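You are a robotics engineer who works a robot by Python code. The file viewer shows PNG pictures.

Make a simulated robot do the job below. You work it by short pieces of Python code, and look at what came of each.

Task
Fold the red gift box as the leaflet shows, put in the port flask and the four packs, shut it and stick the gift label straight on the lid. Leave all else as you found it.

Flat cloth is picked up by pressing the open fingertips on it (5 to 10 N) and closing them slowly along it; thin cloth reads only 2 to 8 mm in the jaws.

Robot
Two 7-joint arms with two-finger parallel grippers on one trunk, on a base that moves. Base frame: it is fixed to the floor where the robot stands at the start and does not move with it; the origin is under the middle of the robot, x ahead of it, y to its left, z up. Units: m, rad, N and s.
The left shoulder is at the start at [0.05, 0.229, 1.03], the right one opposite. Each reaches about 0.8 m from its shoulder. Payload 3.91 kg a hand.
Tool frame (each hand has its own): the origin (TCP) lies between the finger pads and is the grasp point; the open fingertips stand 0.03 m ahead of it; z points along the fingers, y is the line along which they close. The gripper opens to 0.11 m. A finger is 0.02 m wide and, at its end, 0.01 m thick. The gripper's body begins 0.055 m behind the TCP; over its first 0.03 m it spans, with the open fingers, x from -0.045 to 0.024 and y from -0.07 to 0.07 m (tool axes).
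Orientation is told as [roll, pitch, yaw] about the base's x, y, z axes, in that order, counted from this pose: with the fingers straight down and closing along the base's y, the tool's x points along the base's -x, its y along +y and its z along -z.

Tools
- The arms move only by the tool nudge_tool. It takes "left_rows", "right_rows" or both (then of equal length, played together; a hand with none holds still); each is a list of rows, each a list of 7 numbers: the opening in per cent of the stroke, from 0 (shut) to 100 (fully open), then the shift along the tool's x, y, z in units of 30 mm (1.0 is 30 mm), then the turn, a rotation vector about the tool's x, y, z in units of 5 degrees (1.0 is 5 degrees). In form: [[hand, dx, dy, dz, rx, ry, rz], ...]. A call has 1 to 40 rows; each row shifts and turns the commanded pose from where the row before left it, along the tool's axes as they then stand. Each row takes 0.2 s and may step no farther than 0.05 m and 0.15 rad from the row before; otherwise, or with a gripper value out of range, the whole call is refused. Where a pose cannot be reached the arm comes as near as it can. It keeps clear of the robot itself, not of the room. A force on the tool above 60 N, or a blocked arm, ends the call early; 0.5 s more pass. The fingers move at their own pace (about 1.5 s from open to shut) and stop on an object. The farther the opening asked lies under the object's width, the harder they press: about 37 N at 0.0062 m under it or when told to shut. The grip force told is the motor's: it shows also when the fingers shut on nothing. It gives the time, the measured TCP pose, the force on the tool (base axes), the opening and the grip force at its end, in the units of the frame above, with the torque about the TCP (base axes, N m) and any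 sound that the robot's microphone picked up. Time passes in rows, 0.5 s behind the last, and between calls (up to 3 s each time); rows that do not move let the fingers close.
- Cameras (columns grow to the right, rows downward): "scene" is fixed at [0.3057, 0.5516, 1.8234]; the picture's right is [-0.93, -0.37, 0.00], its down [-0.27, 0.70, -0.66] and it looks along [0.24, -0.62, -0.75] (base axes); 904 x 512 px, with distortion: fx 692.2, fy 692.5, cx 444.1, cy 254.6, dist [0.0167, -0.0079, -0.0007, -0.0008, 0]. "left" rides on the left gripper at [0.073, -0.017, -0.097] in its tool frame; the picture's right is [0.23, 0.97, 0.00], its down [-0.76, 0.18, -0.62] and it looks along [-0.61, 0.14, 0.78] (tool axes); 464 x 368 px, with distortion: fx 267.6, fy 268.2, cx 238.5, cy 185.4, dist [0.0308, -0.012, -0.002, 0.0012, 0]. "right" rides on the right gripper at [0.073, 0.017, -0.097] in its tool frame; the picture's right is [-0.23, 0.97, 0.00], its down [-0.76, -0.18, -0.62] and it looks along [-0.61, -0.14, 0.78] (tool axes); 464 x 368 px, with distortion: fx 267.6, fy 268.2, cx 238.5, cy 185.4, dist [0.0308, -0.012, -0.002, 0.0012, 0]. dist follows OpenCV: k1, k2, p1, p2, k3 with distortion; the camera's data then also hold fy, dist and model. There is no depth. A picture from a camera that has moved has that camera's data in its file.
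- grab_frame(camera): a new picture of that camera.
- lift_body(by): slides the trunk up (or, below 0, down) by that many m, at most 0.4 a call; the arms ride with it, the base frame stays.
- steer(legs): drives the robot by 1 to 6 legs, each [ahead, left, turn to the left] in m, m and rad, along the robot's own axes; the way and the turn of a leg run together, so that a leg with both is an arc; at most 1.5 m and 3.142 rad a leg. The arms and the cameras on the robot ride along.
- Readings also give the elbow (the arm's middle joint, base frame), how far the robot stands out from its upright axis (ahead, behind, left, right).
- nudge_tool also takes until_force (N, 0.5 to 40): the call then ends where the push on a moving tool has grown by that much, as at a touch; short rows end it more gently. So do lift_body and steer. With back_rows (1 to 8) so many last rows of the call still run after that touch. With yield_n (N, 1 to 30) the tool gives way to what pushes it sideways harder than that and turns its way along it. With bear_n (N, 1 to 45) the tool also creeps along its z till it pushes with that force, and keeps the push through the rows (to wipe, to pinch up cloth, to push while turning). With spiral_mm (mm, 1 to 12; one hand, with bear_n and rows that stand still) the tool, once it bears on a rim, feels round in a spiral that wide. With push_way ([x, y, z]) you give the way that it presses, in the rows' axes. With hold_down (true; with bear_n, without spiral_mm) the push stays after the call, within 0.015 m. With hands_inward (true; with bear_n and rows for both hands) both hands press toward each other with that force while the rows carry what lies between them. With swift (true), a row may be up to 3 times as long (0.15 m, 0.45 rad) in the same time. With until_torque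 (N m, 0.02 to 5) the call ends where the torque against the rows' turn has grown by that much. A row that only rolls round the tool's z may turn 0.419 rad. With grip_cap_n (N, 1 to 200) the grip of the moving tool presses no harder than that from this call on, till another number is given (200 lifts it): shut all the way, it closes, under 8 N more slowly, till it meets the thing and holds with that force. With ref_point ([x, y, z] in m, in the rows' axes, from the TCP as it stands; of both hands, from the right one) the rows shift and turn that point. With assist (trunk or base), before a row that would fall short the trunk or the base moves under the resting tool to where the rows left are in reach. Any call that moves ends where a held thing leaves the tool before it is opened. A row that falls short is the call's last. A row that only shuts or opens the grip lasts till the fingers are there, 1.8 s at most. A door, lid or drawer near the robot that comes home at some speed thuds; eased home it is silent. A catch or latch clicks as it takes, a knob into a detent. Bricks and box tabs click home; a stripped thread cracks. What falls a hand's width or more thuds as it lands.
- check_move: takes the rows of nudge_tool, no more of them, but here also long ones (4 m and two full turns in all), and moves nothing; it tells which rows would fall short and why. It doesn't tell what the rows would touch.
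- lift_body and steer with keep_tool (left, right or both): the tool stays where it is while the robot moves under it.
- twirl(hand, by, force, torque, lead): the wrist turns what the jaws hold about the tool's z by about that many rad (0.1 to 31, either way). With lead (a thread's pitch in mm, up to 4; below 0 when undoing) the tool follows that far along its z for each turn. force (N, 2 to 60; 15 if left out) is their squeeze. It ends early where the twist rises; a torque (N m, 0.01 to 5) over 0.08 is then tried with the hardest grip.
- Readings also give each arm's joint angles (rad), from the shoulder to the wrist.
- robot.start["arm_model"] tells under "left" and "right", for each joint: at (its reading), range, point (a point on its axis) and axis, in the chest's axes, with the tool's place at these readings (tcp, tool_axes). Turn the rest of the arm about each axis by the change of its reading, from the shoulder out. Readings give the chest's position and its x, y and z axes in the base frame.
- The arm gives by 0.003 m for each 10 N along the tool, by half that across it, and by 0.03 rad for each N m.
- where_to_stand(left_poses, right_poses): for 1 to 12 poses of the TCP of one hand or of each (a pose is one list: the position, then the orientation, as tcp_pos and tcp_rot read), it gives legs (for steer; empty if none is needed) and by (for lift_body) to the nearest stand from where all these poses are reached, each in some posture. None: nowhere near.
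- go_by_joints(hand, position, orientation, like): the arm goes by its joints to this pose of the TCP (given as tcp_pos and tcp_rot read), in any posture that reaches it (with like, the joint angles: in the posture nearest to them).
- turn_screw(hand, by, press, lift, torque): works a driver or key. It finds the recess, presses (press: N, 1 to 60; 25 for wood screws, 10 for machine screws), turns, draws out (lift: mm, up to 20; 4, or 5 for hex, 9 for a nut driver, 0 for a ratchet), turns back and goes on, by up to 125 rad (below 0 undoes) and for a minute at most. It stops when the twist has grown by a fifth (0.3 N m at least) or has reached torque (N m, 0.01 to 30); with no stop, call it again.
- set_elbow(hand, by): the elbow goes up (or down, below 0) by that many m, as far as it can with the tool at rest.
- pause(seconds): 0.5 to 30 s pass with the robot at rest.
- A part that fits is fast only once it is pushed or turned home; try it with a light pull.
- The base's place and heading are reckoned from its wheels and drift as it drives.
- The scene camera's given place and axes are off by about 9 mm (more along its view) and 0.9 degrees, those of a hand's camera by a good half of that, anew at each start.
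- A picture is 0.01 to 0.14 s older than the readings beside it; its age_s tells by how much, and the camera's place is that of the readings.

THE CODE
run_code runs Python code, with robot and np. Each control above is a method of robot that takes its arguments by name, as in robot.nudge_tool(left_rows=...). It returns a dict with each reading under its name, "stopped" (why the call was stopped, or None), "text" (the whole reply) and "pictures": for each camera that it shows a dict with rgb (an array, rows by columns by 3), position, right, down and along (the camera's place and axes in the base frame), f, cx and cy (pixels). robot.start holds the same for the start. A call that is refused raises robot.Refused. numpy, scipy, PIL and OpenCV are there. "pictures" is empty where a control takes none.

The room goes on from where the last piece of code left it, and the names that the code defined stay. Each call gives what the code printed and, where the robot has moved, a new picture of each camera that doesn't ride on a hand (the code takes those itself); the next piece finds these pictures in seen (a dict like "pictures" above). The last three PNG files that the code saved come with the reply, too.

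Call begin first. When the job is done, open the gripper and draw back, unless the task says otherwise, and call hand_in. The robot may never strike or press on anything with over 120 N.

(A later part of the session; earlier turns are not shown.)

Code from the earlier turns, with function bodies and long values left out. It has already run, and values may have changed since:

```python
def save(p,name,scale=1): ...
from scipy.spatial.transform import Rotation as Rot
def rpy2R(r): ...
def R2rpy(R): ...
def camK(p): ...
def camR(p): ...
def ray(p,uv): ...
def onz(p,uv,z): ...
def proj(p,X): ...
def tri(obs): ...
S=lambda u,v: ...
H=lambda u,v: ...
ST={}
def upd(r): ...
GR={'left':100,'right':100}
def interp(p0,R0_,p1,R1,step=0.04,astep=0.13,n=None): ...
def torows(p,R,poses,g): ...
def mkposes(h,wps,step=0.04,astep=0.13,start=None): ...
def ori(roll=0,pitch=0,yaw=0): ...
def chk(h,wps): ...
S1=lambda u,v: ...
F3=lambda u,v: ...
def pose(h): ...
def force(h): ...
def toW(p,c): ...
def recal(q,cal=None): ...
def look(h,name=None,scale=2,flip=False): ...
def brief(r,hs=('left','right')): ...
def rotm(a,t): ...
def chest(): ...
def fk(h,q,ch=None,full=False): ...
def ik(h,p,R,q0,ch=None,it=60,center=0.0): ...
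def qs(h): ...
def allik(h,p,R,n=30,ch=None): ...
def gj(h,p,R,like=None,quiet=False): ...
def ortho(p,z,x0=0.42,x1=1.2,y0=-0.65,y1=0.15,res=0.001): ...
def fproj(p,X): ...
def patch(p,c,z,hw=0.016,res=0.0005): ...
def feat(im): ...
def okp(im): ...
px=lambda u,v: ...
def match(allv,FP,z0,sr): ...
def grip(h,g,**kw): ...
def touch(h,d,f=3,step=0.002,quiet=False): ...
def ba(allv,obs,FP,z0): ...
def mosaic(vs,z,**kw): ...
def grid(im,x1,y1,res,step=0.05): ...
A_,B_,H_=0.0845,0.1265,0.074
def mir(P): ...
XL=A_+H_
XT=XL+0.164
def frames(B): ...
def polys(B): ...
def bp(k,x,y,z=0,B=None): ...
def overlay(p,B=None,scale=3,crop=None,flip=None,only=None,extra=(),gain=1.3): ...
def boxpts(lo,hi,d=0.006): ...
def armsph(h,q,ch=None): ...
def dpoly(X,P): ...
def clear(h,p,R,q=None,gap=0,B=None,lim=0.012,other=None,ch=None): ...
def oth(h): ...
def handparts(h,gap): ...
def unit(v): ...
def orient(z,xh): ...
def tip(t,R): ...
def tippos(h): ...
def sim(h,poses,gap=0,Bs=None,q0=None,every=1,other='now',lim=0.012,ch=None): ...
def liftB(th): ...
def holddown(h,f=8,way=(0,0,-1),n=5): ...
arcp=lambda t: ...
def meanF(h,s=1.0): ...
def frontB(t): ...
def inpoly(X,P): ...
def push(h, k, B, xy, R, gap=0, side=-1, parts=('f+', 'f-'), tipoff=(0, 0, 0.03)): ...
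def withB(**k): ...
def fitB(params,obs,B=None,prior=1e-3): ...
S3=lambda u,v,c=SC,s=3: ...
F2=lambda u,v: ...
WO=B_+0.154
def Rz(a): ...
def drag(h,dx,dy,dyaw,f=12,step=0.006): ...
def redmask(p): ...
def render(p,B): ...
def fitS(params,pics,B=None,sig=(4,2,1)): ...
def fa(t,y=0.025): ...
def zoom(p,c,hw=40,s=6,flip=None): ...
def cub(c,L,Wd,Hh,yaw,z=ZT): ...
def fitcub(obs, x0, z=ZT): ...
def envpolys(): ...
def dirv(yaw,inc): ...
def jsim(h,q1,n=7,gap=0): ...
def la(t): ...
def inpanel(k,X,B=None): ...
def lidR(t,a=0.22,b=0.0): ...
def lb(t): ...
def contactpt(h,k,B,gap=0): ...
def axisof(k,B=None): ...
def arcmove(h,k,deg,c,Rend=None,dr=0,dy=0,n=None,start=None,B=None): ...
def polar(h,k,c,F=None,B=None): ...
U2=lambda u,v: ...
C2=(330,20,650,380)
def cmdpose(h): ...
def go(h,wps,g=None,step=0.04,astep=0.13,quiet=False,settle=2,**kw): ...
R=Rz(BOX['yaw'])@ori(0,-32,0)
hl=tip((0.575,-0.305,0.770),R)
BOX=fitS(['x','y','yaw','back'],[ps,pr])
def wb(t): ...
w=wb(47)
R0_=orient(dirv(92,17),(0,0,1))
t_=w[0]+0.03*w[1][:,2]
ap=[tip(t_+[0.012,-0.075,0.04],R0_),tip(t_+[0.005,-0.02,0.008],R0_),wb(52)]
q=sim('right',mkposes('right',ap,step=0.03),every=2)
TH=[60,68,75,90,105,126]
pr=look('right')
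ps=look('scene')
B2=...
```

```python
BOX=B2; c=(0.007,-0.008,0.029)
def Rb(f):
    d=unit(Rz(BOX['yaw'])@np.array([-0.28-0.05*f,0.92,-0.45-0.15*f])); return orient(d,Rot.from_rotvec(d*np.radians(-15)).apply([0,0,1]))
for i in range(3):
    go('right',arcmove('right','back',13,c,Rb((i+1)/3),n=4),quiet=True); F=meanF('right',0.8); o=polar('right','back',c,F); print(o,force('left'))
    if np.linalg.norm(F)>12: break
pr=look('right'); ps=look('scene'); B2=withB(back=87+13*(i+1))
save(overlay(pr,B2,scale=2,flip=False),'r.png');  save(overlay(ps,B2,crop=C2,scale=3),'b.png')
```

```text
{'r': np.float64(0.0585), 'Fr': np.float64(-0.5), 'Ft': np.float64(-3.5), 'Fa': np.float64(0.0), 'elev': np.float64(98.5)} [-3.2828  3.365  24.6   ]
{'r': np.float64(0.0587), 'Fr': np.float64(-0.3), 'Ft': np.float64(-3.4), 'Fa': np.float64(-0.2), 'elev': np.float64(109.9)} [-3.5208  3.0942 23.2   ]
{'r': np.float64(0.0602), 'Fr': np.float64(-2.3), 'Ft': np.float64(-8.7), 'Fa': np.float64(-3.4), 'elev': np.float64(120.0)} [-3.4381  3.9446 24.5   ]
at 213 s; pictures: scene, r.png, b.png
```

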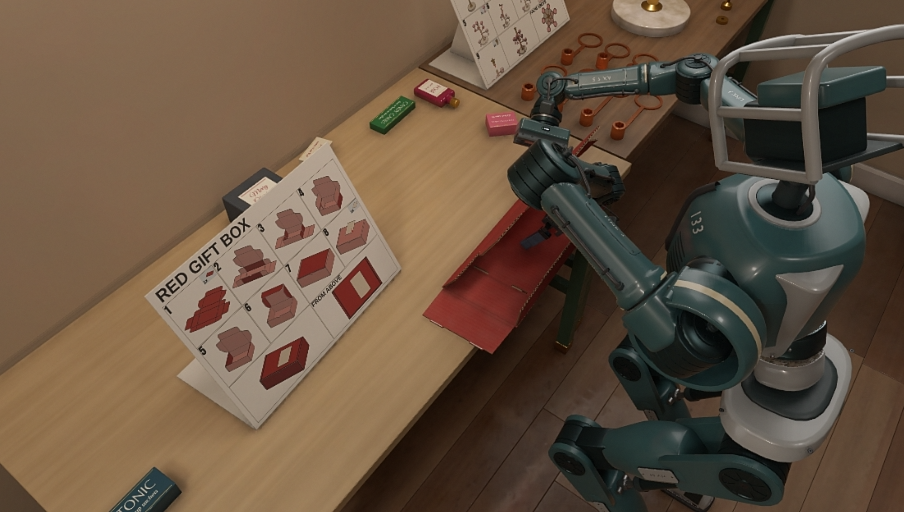

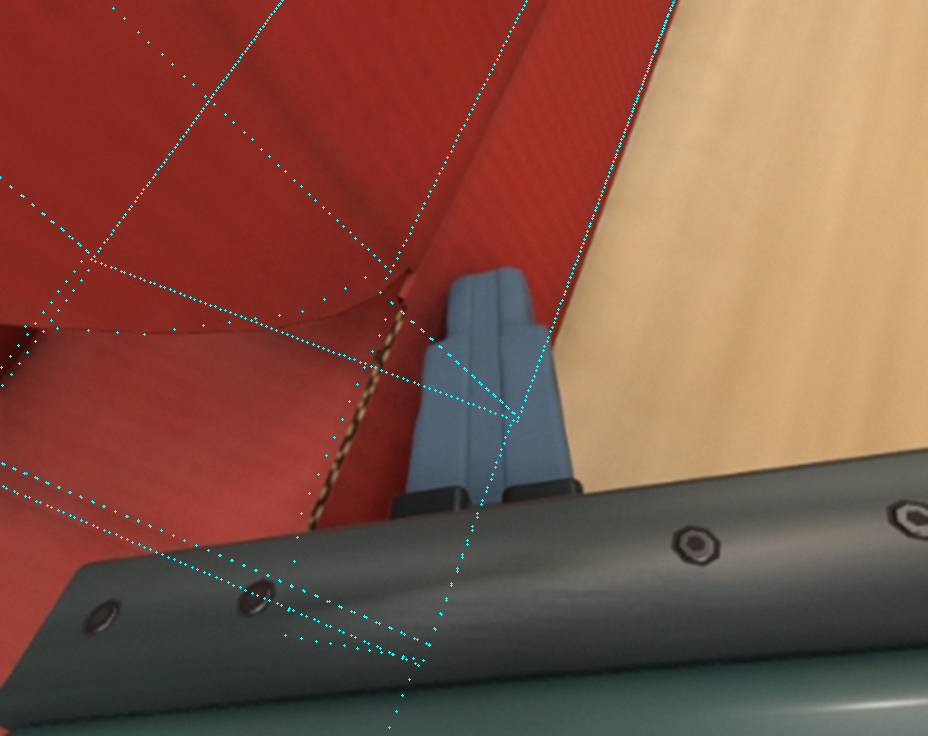

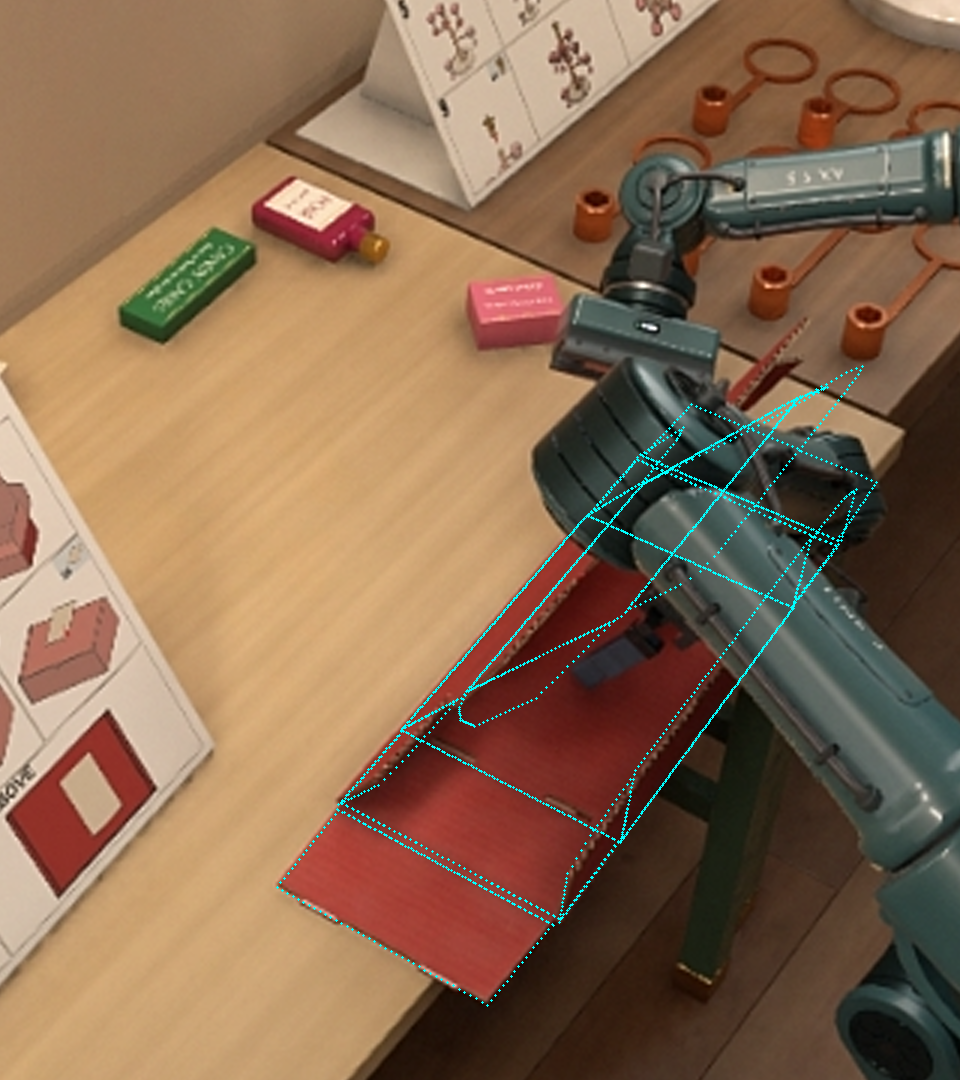

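```python
go('right',arcmove('right','back',4,c,None,n=2),quiet=True); F=meanF('right',1.0); print(polar('right','back',c,F))
go('right',arcmove('right','back',-50,c,Rb(0),n=10),quiet=True)
go('right',[(pose('right')[0]+[0.005,-0.03,0.02],None)],quiet=True)
pr=look('right'); ps=look('scene'); B2=withB(back=88)
save(overlay(pr,B2,scale=2,flip=False),'r.png');  save(overlay(ps,B2,crop=C2,scale=3),'b.png')
```

```text
{'r': np.float64(0.0601), 'Fr': np.float64(-1.4), 'Ft': np.float64(-9.5), 'Fa': np.float64(-0.9), 'elev': np.float64(121.7)}
at 218 s; pictures: scene, r.png, b.png
```

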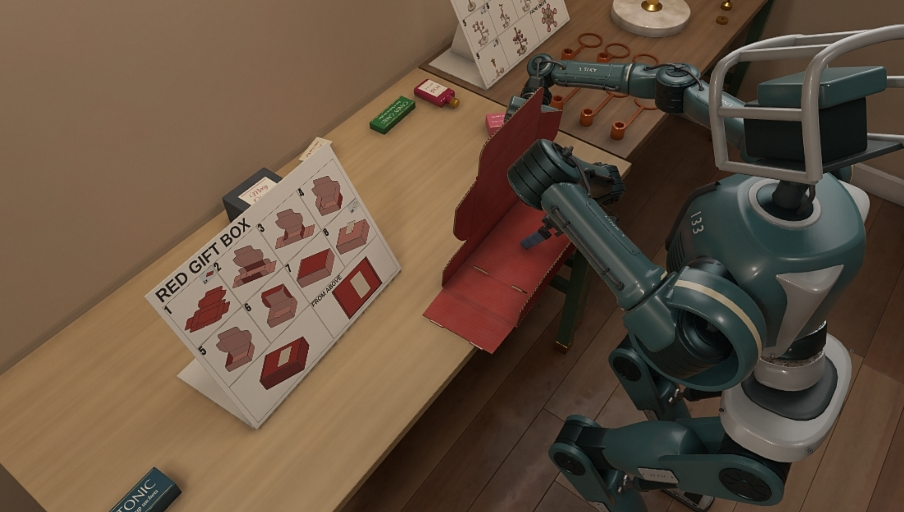

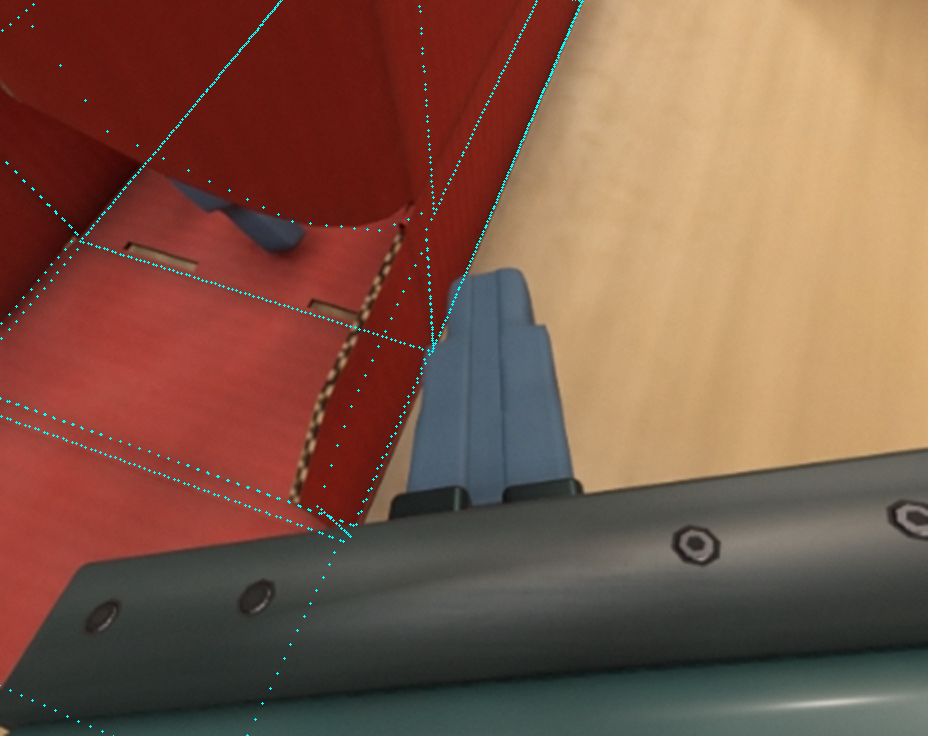

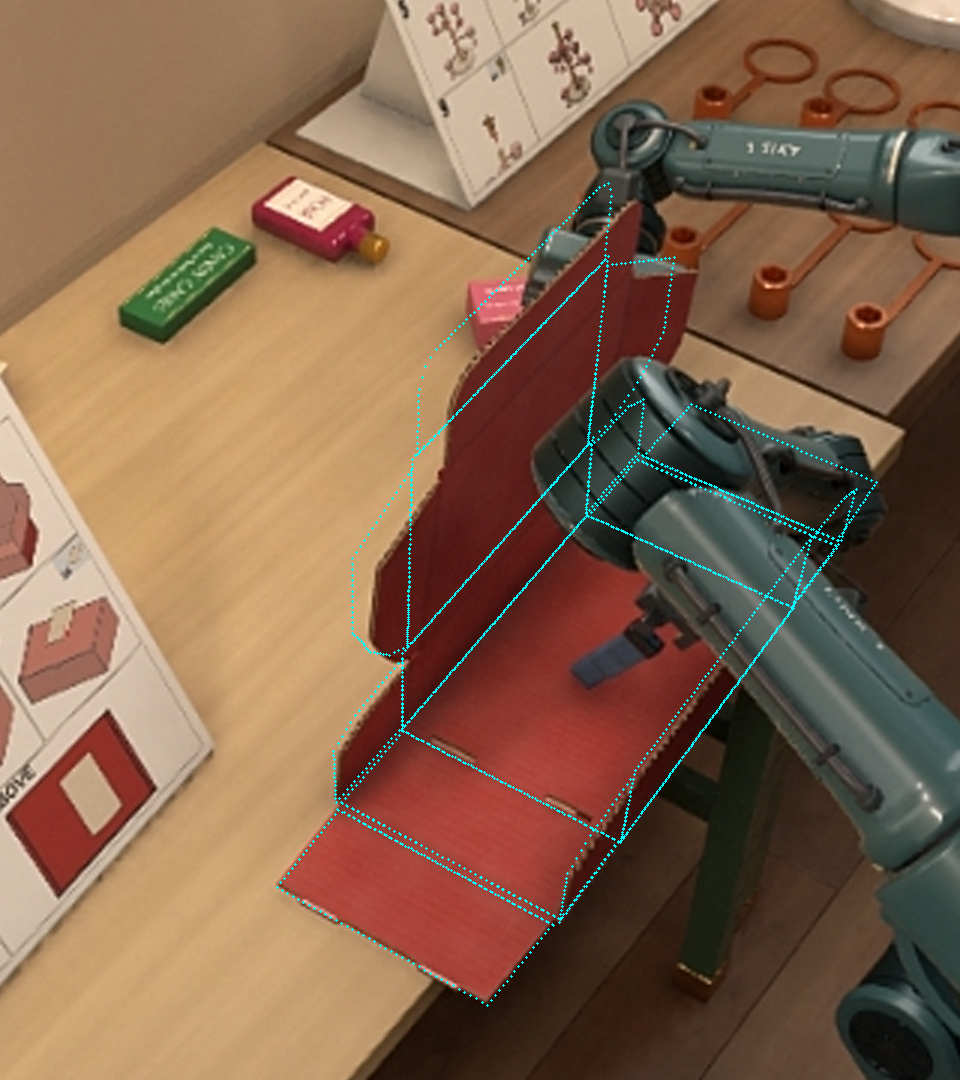

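```python
BOX=fitB(['x','y','yaw','back','lid','dR'],[(pr,'base',(0.028,-0.1225),U2(311,304)),(pr,'base',(-0.027,-0.1225),U2(197,267)),(pr,'base',(-0.0615,-0.1225),U2(127,247)),(pr,'eBR',(A_+0.069,-0.125),U2(402,226)),(pr,'lid',(XL,-0.1185),U2(412,204)),
 (ps,'inL',(0.0785,WO),S3(277,884,C2)),(ps,'inL',(-0.0785,WO),S3(488,1002,C2)),(ps,'lid',(XT,0.1185),S3(441,470,C2)),(ps,'dR',(XL+0.134,-0.182),S3(697,270,C2))],withB(back=93,lid=2))
def rehold(h,t,R,f=20,g=100,up=0.012):
    go(h,[(pose(h)[0]+[0,0,up],None)],step=0.01,quiet=True); hl=tip(t,R)
    go(h,[(hl[0]+[0,0,max(up-0.004,0.004)],R),hl],step=0.02,quiet=True,g=g); holddown(h,f)
rehold('left',(0.575,-0.225,0.768),Rz(BOX['yaw'])@ori(0,-18,0))
def earpose(h,k,t,d,xh=(0,0,1),r=0.048,hgt=0.036):
    sx=-1 if k[1]=='F' else 1; sy=1 if k[2]=='L' else -1
    return push(h,k,withB(**{k:t}),(sx*(A_+hgt),sy*(0.125+r)),orient(Rz(BOX['yaw'])@np.array(d),xh))
def eBR(t): f=np.clip(t/120,0,1); return earpose('right','eBR',t,(-0.25+0.7*f,0.85-0.1*f,-0.45-0.1*f))
def eFR(t): f=np.clip(t/120,0,1); return earpose('right','eFR',t,(0.35-0.25*f,0.72,-0.62))
TH=[-10,0,20,45,70,95,125]
q=sim('right',[eBR(t) for t in TH],Bs=[withB(eBR=max(t,0)) for t in TH],lim=0.01)
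BB=withB(eBR=90)
q=sim('right',[eFR(t) for t in TH],Bs=[withB(eFR=max(t,0),eBR=90) for t in TH],q0=q,lim=0.01)
```

```text
{'x': 0.5657, 'y': -0.2649, 'yaw': 2.3, 'back': 93.3, 'lid': 0.4, 'dR': 18.9} res [-0.4 -0.4  0.   0.4  0.9 -0.4  0.8  3.1 -1.4  0.2  0.   1.3 -0.1  1.4 -0.4  1.1  0.1 -0.1]
t=222 stop=None
 l p=[ 0.5651 -0.2242  0.7942] z=[ 0.31  0.01 -0.95] y=[-0.04  1.    0.  ] F=[-2.9  3.5 19.5] T=[ 0.11  0.08 -0.04] gap=0.1101 gf=0.0 q=[ 2.   0.2 -2.2  1.9  1.4 -1.   1.8]
0 [ 0.684 -0.456  0.812]  j6 0.40 {}
1 [ 0.675 -0.459  0.811]  j6 0.43 {'f-:eBR': 1}
2 [ 0.655 -0.461  0.811]  j6 0.66 {'f+:eBR': 10, 'f-:eBR': 1}
3 [ 0.629 -0.455  0.811]  j6 0.95 {'f+:eBR': 8, 'f-:eBR': 1}
4 [ 0.609 -0.44   0.811]  j4 0.81 {'f+:eBR': 6, 'f-:eBR': 1}
5 [ 0.596 -0.417  0.81 ]  j4 0.62 {'f+:eBR': 4, 'f-:eBR': 1, 'cam:dR': 8}
6 [ 0.597 -0.389  0.81 ]  j4 0.50 {'f+:eBR': 1, 'f-:eBR': 2}
0 [ 0.457 -0.461  0.815]  j4 0.13 {'f+:eFR': 9}
1 [ 0.465 -0.463  0.815]  j4 0.16 {'f+:eFR': 1, 'f-:eFR': 10}
2 [ 0.484 -0.464  0.816]  j4 0.24 {'f+:eFR': 1, 'f-:eFR': 8}
3 [ 0.506 -0.456  0.816]  j4 0.33 {'f+:eFR': 1, 'f-:eFR': 5}
4 [ 0.523 -0.438  0.817]  j4 0.39 {'f+:eFR': 1, 'f-:eFR': 2}
5 [ 0.531 -0.42   0.817]  j4 0.44 {'f+:eFR': 4, 'f-:eFR': 1}
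6 [ 0.529 -0.397  0.817]  j4 0.45 {'f+:eFR': 8, 'f-:eFR': 1}
at 222 s; pictures: scene
```

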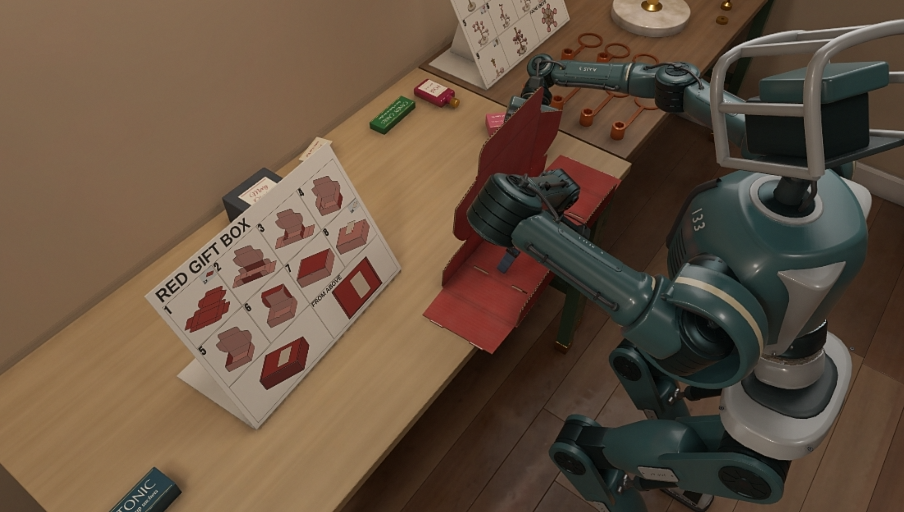

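```python
go('right',[eBR(-18)],step=0.02,quiet=True)
go('right',[eBR(t) for t in range(-8,129,8)],step=0.008); print(meanF('right'))
pr=look('right'); save(overlay(pr,withB(eBR=125),scale=2,flip=False),'a.png')
p,R=pose('right'); go('right',[eBR(t) for t in (110,95,80)]+[(eBR(80)[0]+[-0.02,-0.05,0.03],None)],step=0.015)
pr=look('right'); ps=look('scene'); BOX['eBR']=92
save(overlay(pr,scale=2,flip=False),'r.png');  save(overlay(ps,crop=C2,scale=3),'b.png')
```

```text
t=230 stop=None
 r p=[ 0.5959 -0.3867  0.8135] z=[ 0.4   0.74 -0.54] y=[ 0.88 -0.48 -0.  ] F=[ 0.9 -2.5 -0.1] T=[-0.04 -0.02 -0.05] gap=0.0 gf=26.6 q=[ 1.8  1.  -2.2  2.  -1.   0.1 -0.7]
[ 0.55 -2.44  0.  ]
t=234 stop=None
 r p=[ 0.5814 -0.4829  0.8372] z=[ 0.2   0.82 -0.53] y=[ 0.97 -0.23  0.  ] F=[0.1 0.4 0. ] T=[ 0.01 -0.02 -0.02] gap=0.0 gf=26.3 q=[ 1.4  1.3 -1.7  1.8 -0.7  0.8 -1.4]
at 234 s; pictures: scene, a.png, r.png, b.png
```

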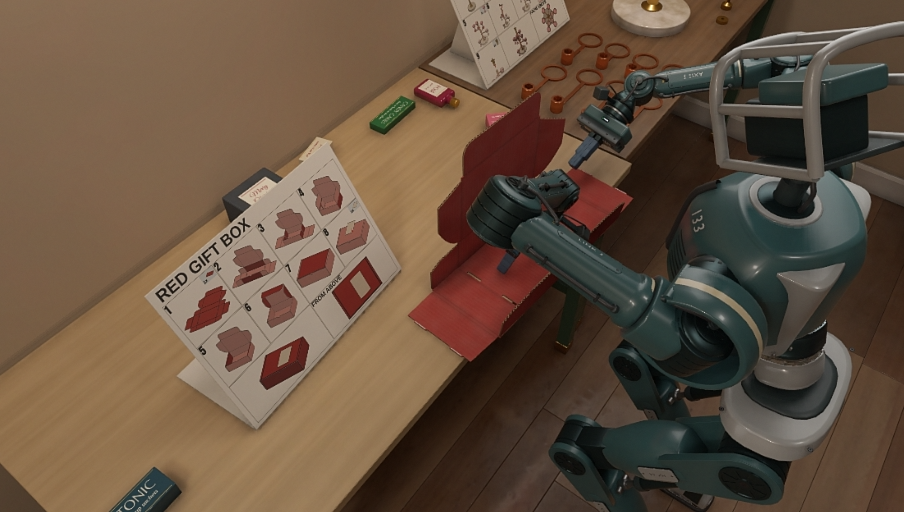

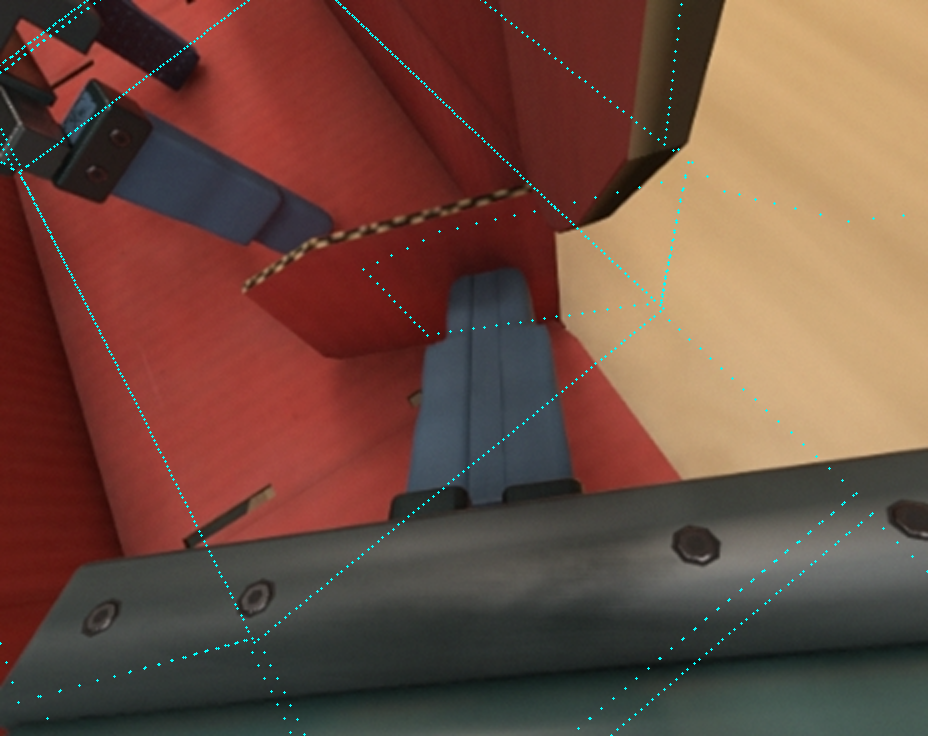

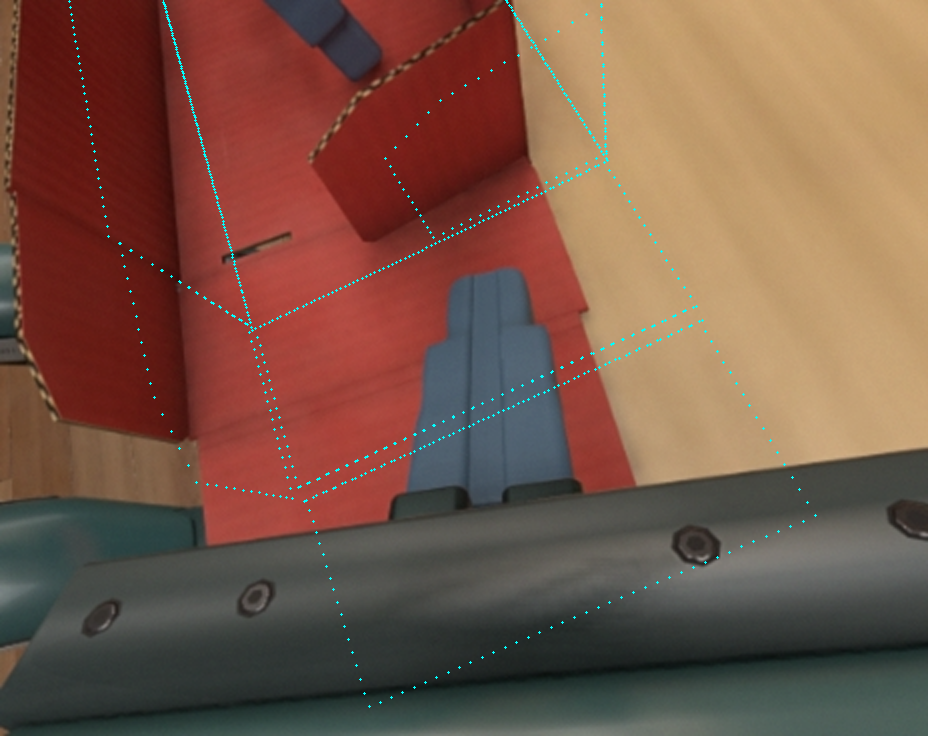

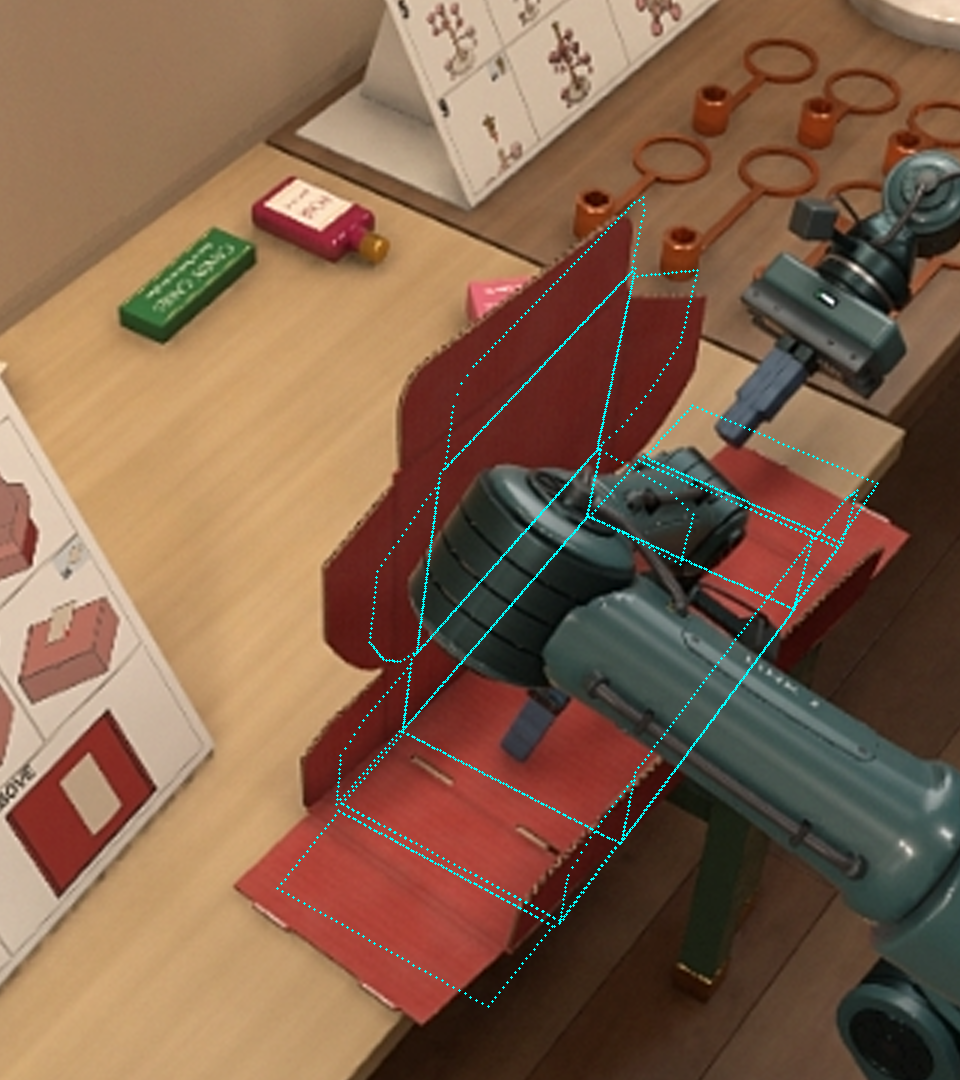

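```python
BOX=fitB(['x','y','yaw','back','front','eBR','eFR'],[(pr,'base',(-0.027,-0.1225),U2(290,236)),(pr,'base',(-0.0615,-0.1225),U2(222,261)),(pr,'outR',(0.083,-B_-0.0745),U2(587,310)),(pr,'eFR',(-A_-0.003,-0.205),U2(188,441)),(pr,'eFR',(-A_-0.055,-0.205),U2(57,420)),(pr,'front',(-A_-0.073,-0.125),U2(9,188)),(pr,'eBR',(A_+0.055,-0.205),U2(311,160)),(pr,'eBR',(A_+0.003,-0.205),U2(367,241)),(pr,'eBR',(A_+0.066,-0.18),U2(356,98)),
 (ps,'inL',(0.0785,WO),S3(234,886,C2)),(ps,'inL',(-0.0785,WO),S3(421,1024,C2)),(ps,'inR',(-0.0785,-WO),S3(909,539,C2)),(ps,'lid',(XT,0.1185),S3(394,473,C2))])
save(overlay(pr,scale=2,flip=False),'r.png');  save(overlay(ps,crop=C2,scale=3),'b.png'); print(force('left'),pose('left')[0], ST['left_torque'])
```

```text
{'x': 0.5538, 'y': -0.2383, 'yaw': -5.1, 'back': 89.2, 'front': 83.4, 'eBR': 78.3, 'eFR': -0.2} res [ 2.7  0.6  2.5  0.1 -2.7 -0.5 -0.1  1.3  0.  -0.9 -0.3 -0.1 -0.9 -0.5 -0.3  0.6  2.4  0.  -0.6 -0.1 -0.1  0.8  1.2 -0.4  0.7  0.1]
[-4.6786  7.0286 20.4   ] [ 0.5646 -0.2224  0.7951] [0.12, 0.07, -0.13]
at 234 s; pictures: r.png, b.png
```

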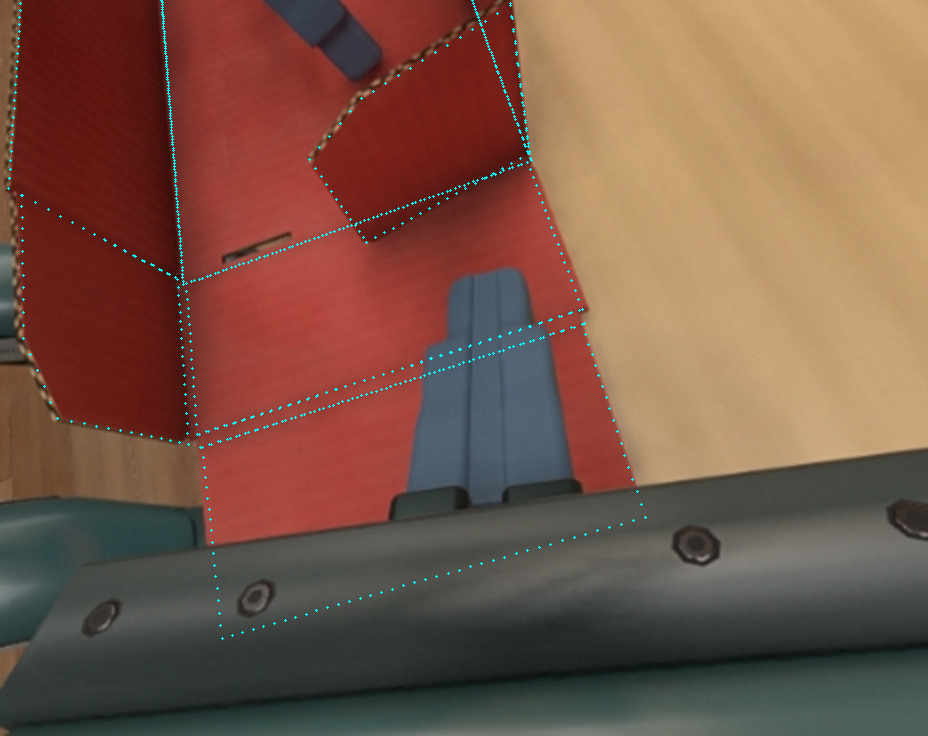

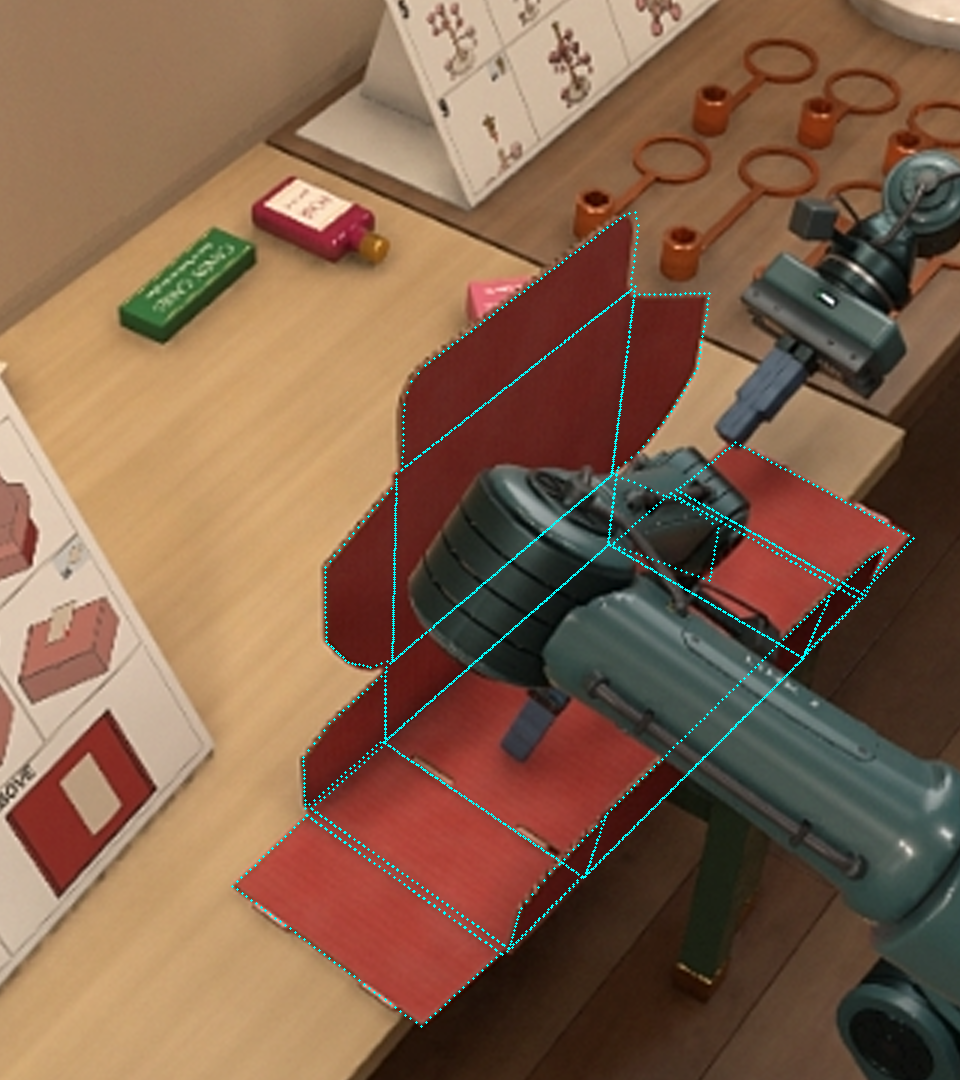

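```python
Rv=Rz(BOX['yaw'])@ori()
rehold('left',(0.568,-0.23,0.767),Rv,f=12)
drag('left',0.012,-0.012,6.5,f=12,step=0.003)
rehold('left',(0.582,-0.235,0.767),ori(),f=22,up=0.008)
pr=look('right'); ps=look('scene'); BOX=fitS(['x','y','yaw'],[ps,pr])
save(overlay(pr,scale=2,flip=False),'r.png');  save(overlay(ps,crop=C2,scale=3),'b.png')
```

```text
t=237 stop=None
 l p=[ 0.5692 -0.231   0.792 ] z=[ 0. -0. -1.] y=[0.09 1.   0.  ] F=[-1.8  3.2 13.8] T=[0.05 0.12 0.01] gap=0.1097 gf=0.1 q=[ 1.8  0.2 -2.1  1.7  1.8 -1.1  1.2]
t=239 stop=None
 l p=[ 0.5797 -0.2425  0.7933] z=[-0.  0. -1.] y=[-0.01  1.    0.  ] F=[-2.4  3.6 11.1] T=[ 0.04  0.09 -0.27] gap=0.1097 gf=0.1 q=[ 1.8  0.2 -2.1  1.6  1.8 -1.1  1.3]
t=242 stop=None
 l p=[ 0.5818 -0.233   0.7932] z=[ 0. -0. -1.] y=[ 0.  1. -0.] F=[-3.1  4.2 21.9] T=[-0.05  0.14 -0.05] gap=0.1097 gf=0.0 q=[ 1.8  0.2 -2.1  1.6  1.8 -1.1  1.3]
{'x': 0.562, 'y': -0.2468, 'yaw': -2.1} info [8.5 3.4 8.9]
at 242 s; pictures: scene, r.png, b.png
```

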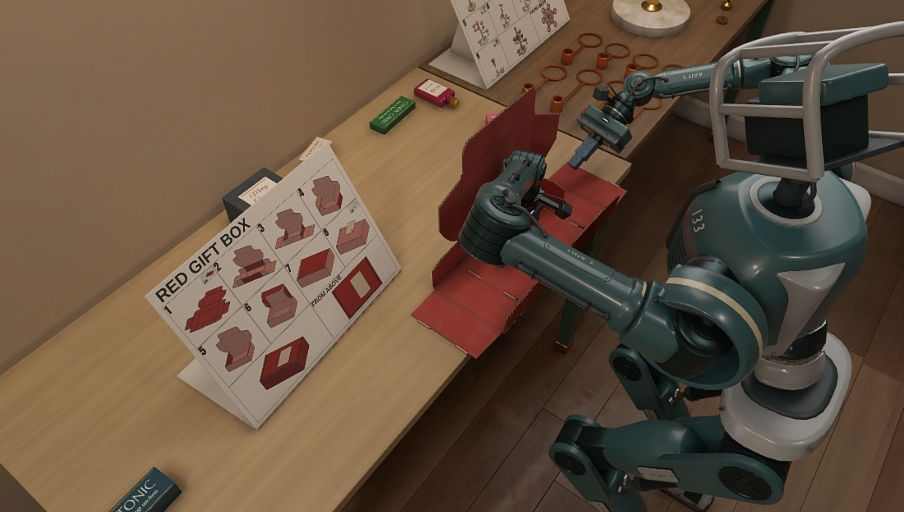

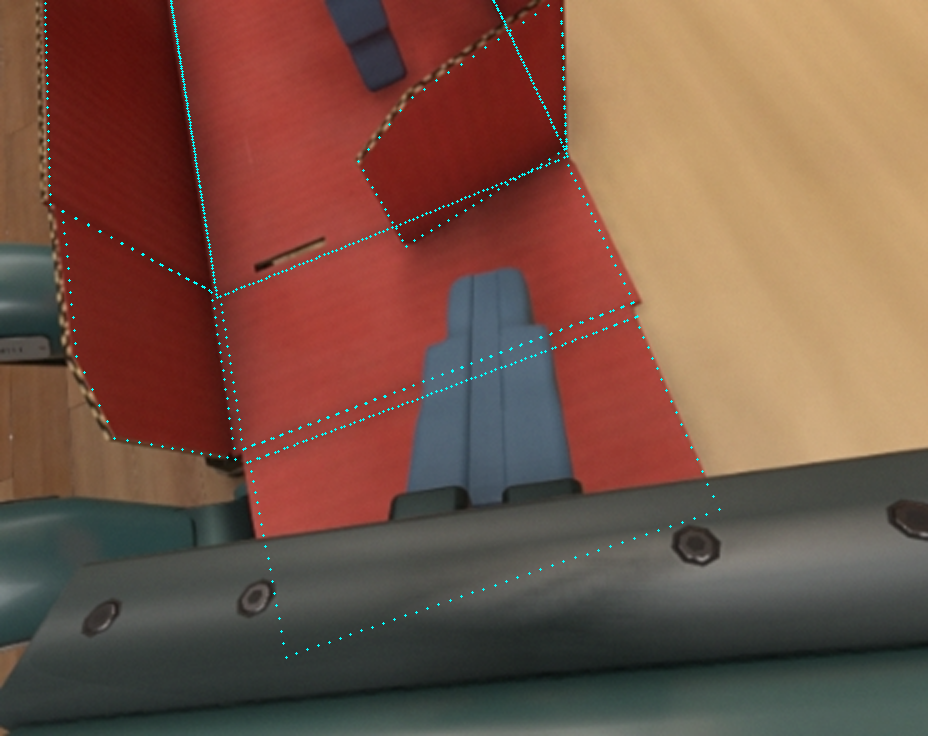

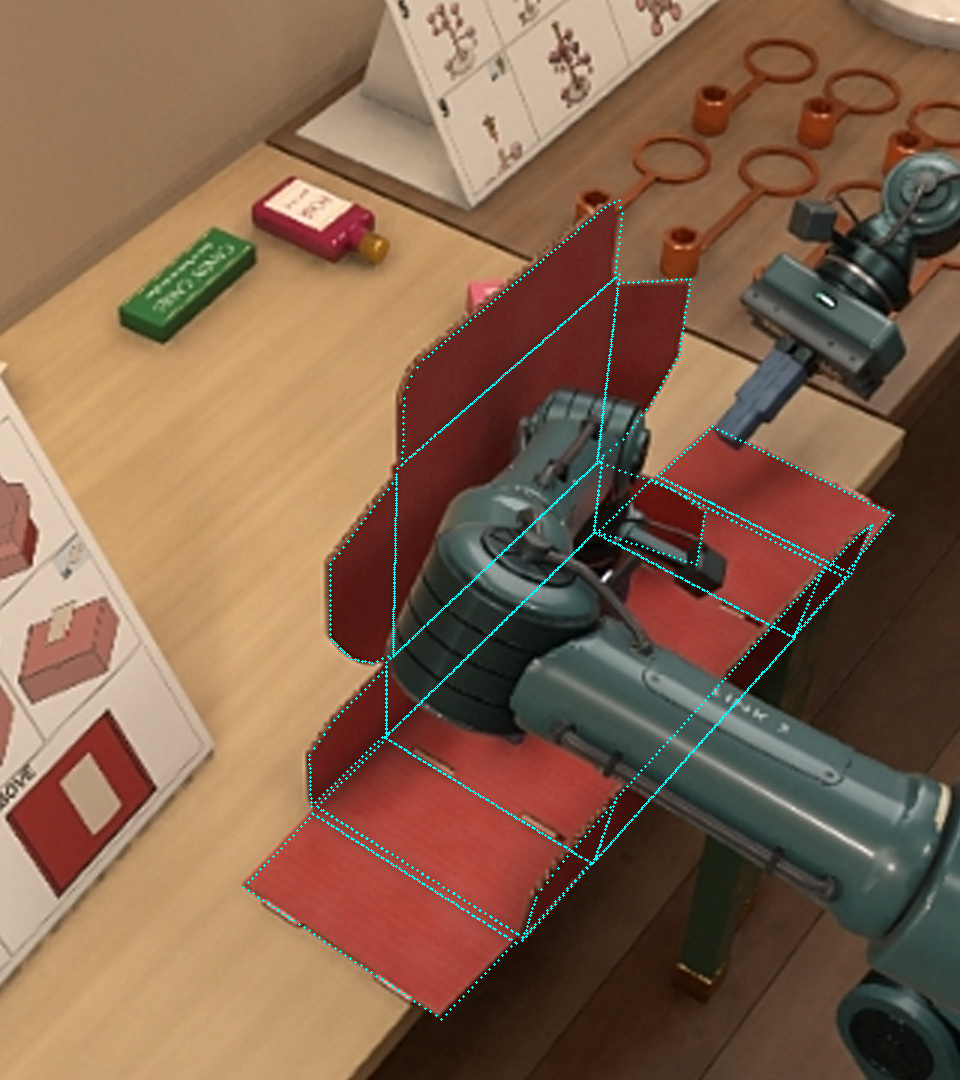

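```python
def guarded(h,poses,lim=6,chunk=2,step=0.008,show=True):
    p,R=cmdpose(h); PS=mkposes(h,poses,step,0.1,start=(p,R)); rows=torows(p,R,PS,GR[h]); log=[]
    for i in range(0,len(rows),chunk):
        r=upd(robot.nudge_tool(**{h+'_rows':rows[i:i+chunk]})); F=force(h); log.append(np.round(F,1).tolist())
        snd=[l for l in r['text'].split('\n') if any(w in l.lower() for w in('sound','click','heard','thud','crack'))]
        if snd: print(i,snd)
        if np.linalg.norm(F)>lim or r['stopped'] or 'out of reach' in r['text']:
            print('GUARD at row',i+chunk,'of',len(rows)); brief(r,[h]); print(log); return False
    if show: print(log)
    return True
def eBR(t): f=np.clip(t/120,0,1); return earpose('right','eBR',t,(0.3+0.2*f,0.8,-0.42),r=0.05)
TH=[65,80,100,120,134]
sim('right',[eBR(t) for t in TH],Bs=[withB(eBR=max(t,80)) for t in TH],lim=0.02)
go('right',[eBR(62)],step=0.02,quiet=True)
ok=guarded('right',[eBR(t) for t in range(70,135,8)])
pr=look('right'); save(overlay(pr,withB(eBR=130),scale=2,flip=False),'a.png')
go('right',[eBR(t) for t in (115,95,75)]+[(eBR(75)[0]+[-0.02,-0.04,0.03],None)],step=0.015,quiet=True)
pr=look('right'); BOX['eBR']=92
save(overlay(pr,scale=2,flip=False),'r.png')
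```

```text
0 [ 0.588 -0.429  0.81 ]  j4 0.51 {'f-:eBR': 15}
1 [ 0.581 -0.416  0.81 ]  j4 0.46 {'f+:eBR': 7, 'f-:eBR': 1}
2 [ 0.577 -0.396  0.81 ]  j4 0.41 {'f+:eBR': 4, 'f-:eBR': 1, 'body:eFR': 15}
3 [ 0.582 -0.375  0.81 ]  j4 0.40 {'f+:eBR': 1, 'f-:eBR': 1, 'body:eFR': 16, 'other': 41}
4 [ 0.587 -0.366  0.81 ]  j3 0.41 {'f+:eBR': 1, 'f-:eBR': 3, 'body:eFR': 18, 'other': 32}
[[-0.3, -0.1, 0.1], [-0.2, -0.1, -0.5], [-0.1, -0.5, -0.1], [0.4, -0.8, -0.1], [-0.9, -1.2, 1.0], [0.6, -0.9, 1.4], [-0.7, -1.2, 1.2]]
at 251 s; pictures: scene, a.png, r.png
```

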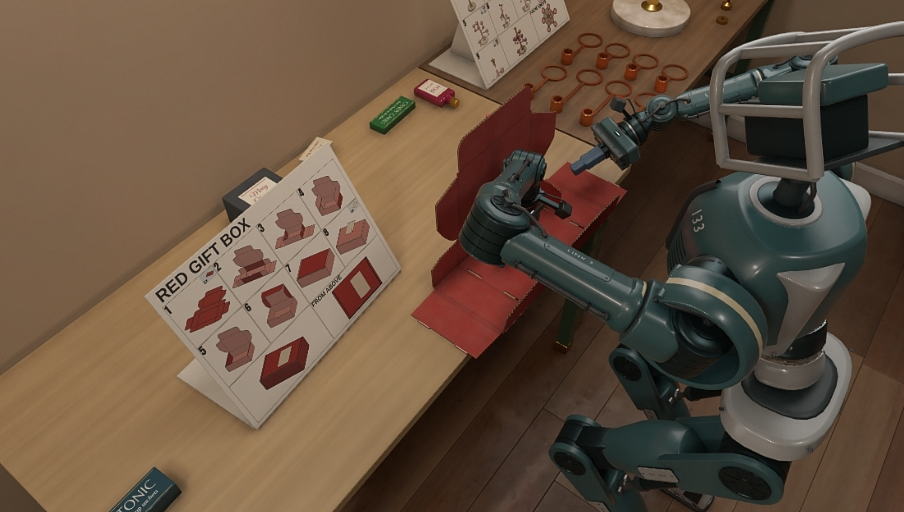

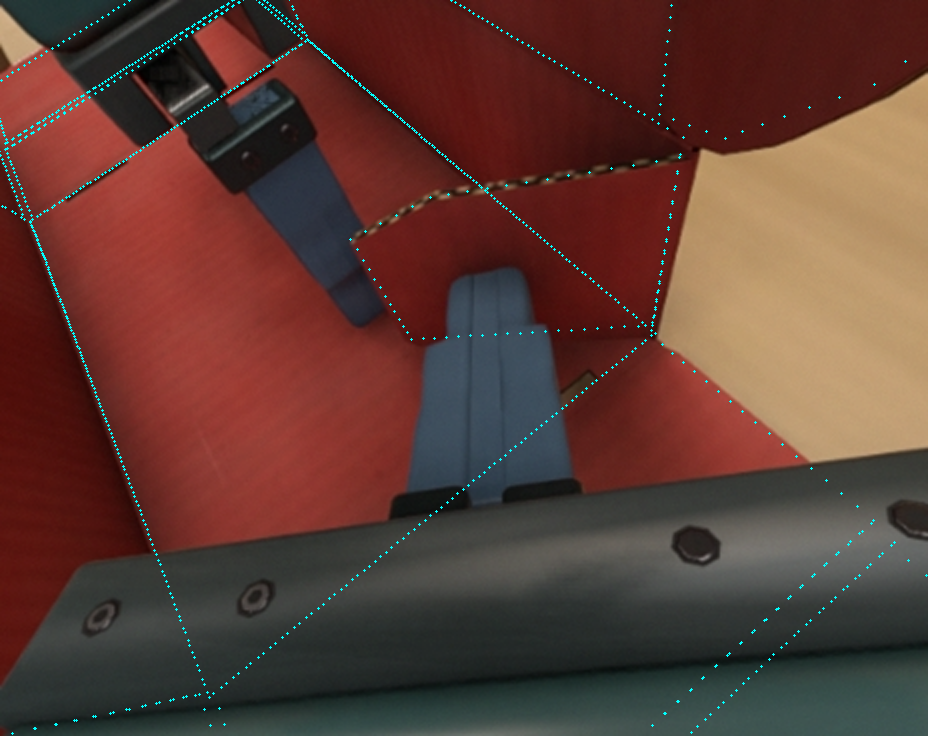

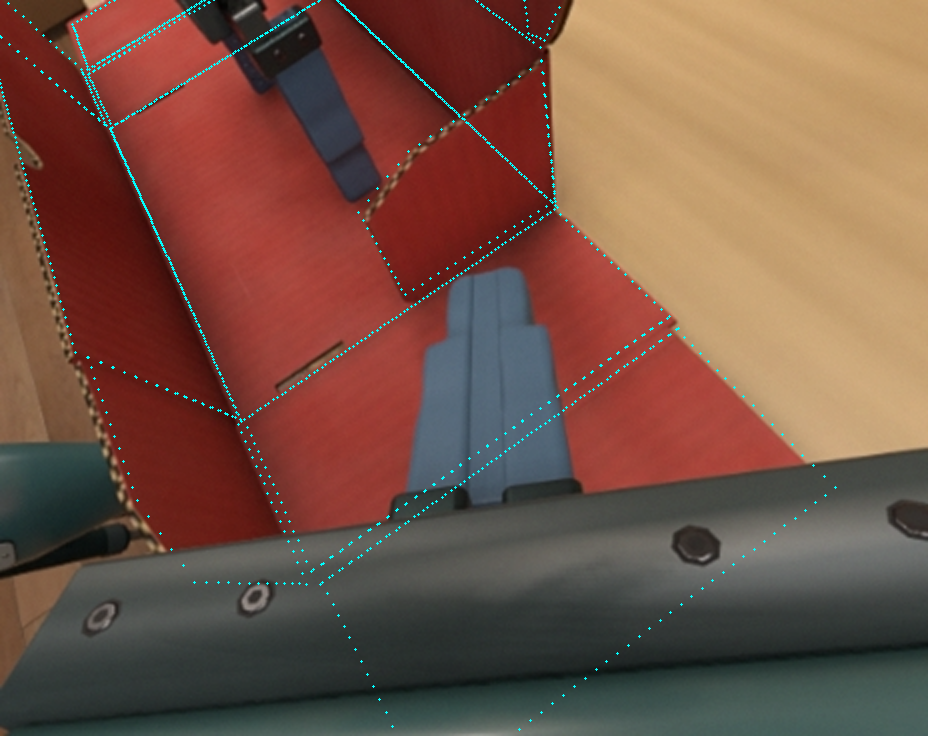

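```python
BOX.update(eBR=90,back=87.5,front=82.5)
lw=[(pose('left')[0]+[-0.012,0,0.03],None),((0.56,-0.225,0.90),None),((0.53,0.05,0.97),ori(0,0,-20))]
sim('left',mkposes('left',lw),gap=0.11,every=3)
go('left',lw,step=0.03)
rw=[((0.56,-0.50,0.92),orient((0.1,0.3,-1),(0,1,0))),((0.55,-0.42,0.93),ori(0,0,-30)),((0.565,-0.28,0.90),ori(0,0,-2)),tip((0.578,-0.275,0.78),ori(0,0,-2))]
sim('right',mkposes('right',rw),gap=0.11,every=3)
chk('right',rw)
ps=look('scene'); save(overlay(ps,crop=C2,scale=3),'b.png')
```

```text
0 [ 0.57  -0.233  0.823]  j3 0.60 {}
3 [ 0.556 -0.191  0.909]  j6 0.57 {}
6 [ 0.545 -0.088  0.935]  j6 0.45 {}
9 [0.534 0.016 0.961]  j6 0.30 {}
10 [0.53 0.05 0.97]  j6 0.25 {}
t=254 stop=None
 l p=[0.5301 0.0492 0.9654] z=[-0.  0. -1.] y=[0.34 0.94 0.  ] F=[ 1.1 -0.2  0.3] T=[-0.01  0.01 -0.02] gap=0.11 gf=0.1 q=[ 2.2  1.1 -1.9  2.   1.9 -1.7  0.5]
0 [ 0.562 -0.466  0.851]  j4 0.40 {}
3 [ 0.561 -0.48   0.881]  j4 0.44 {}
6 [ 0.56  -0.495  0.91 ]  j4 0.50 {}
9 [ 0.558 -0.482  0.922]  j6 0.51 {}
12 [ 0.554 -0.456  0.926]  j6 0.43 {'f+:dR': 8}
15 [ 0.551 -0.429  0.929]  j6 0.39 {}
18 [ 0.558 -0.35   0.915]  j6 0.45 {}
21 [ 0.569 -0.278  0.87 ]  j6 0.55 {}
23 [ 0.578 -0.275  0.81 ]  j6 0.63 {}
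24 every row is in reach
at 254 s; pictures: scene, b.png
```

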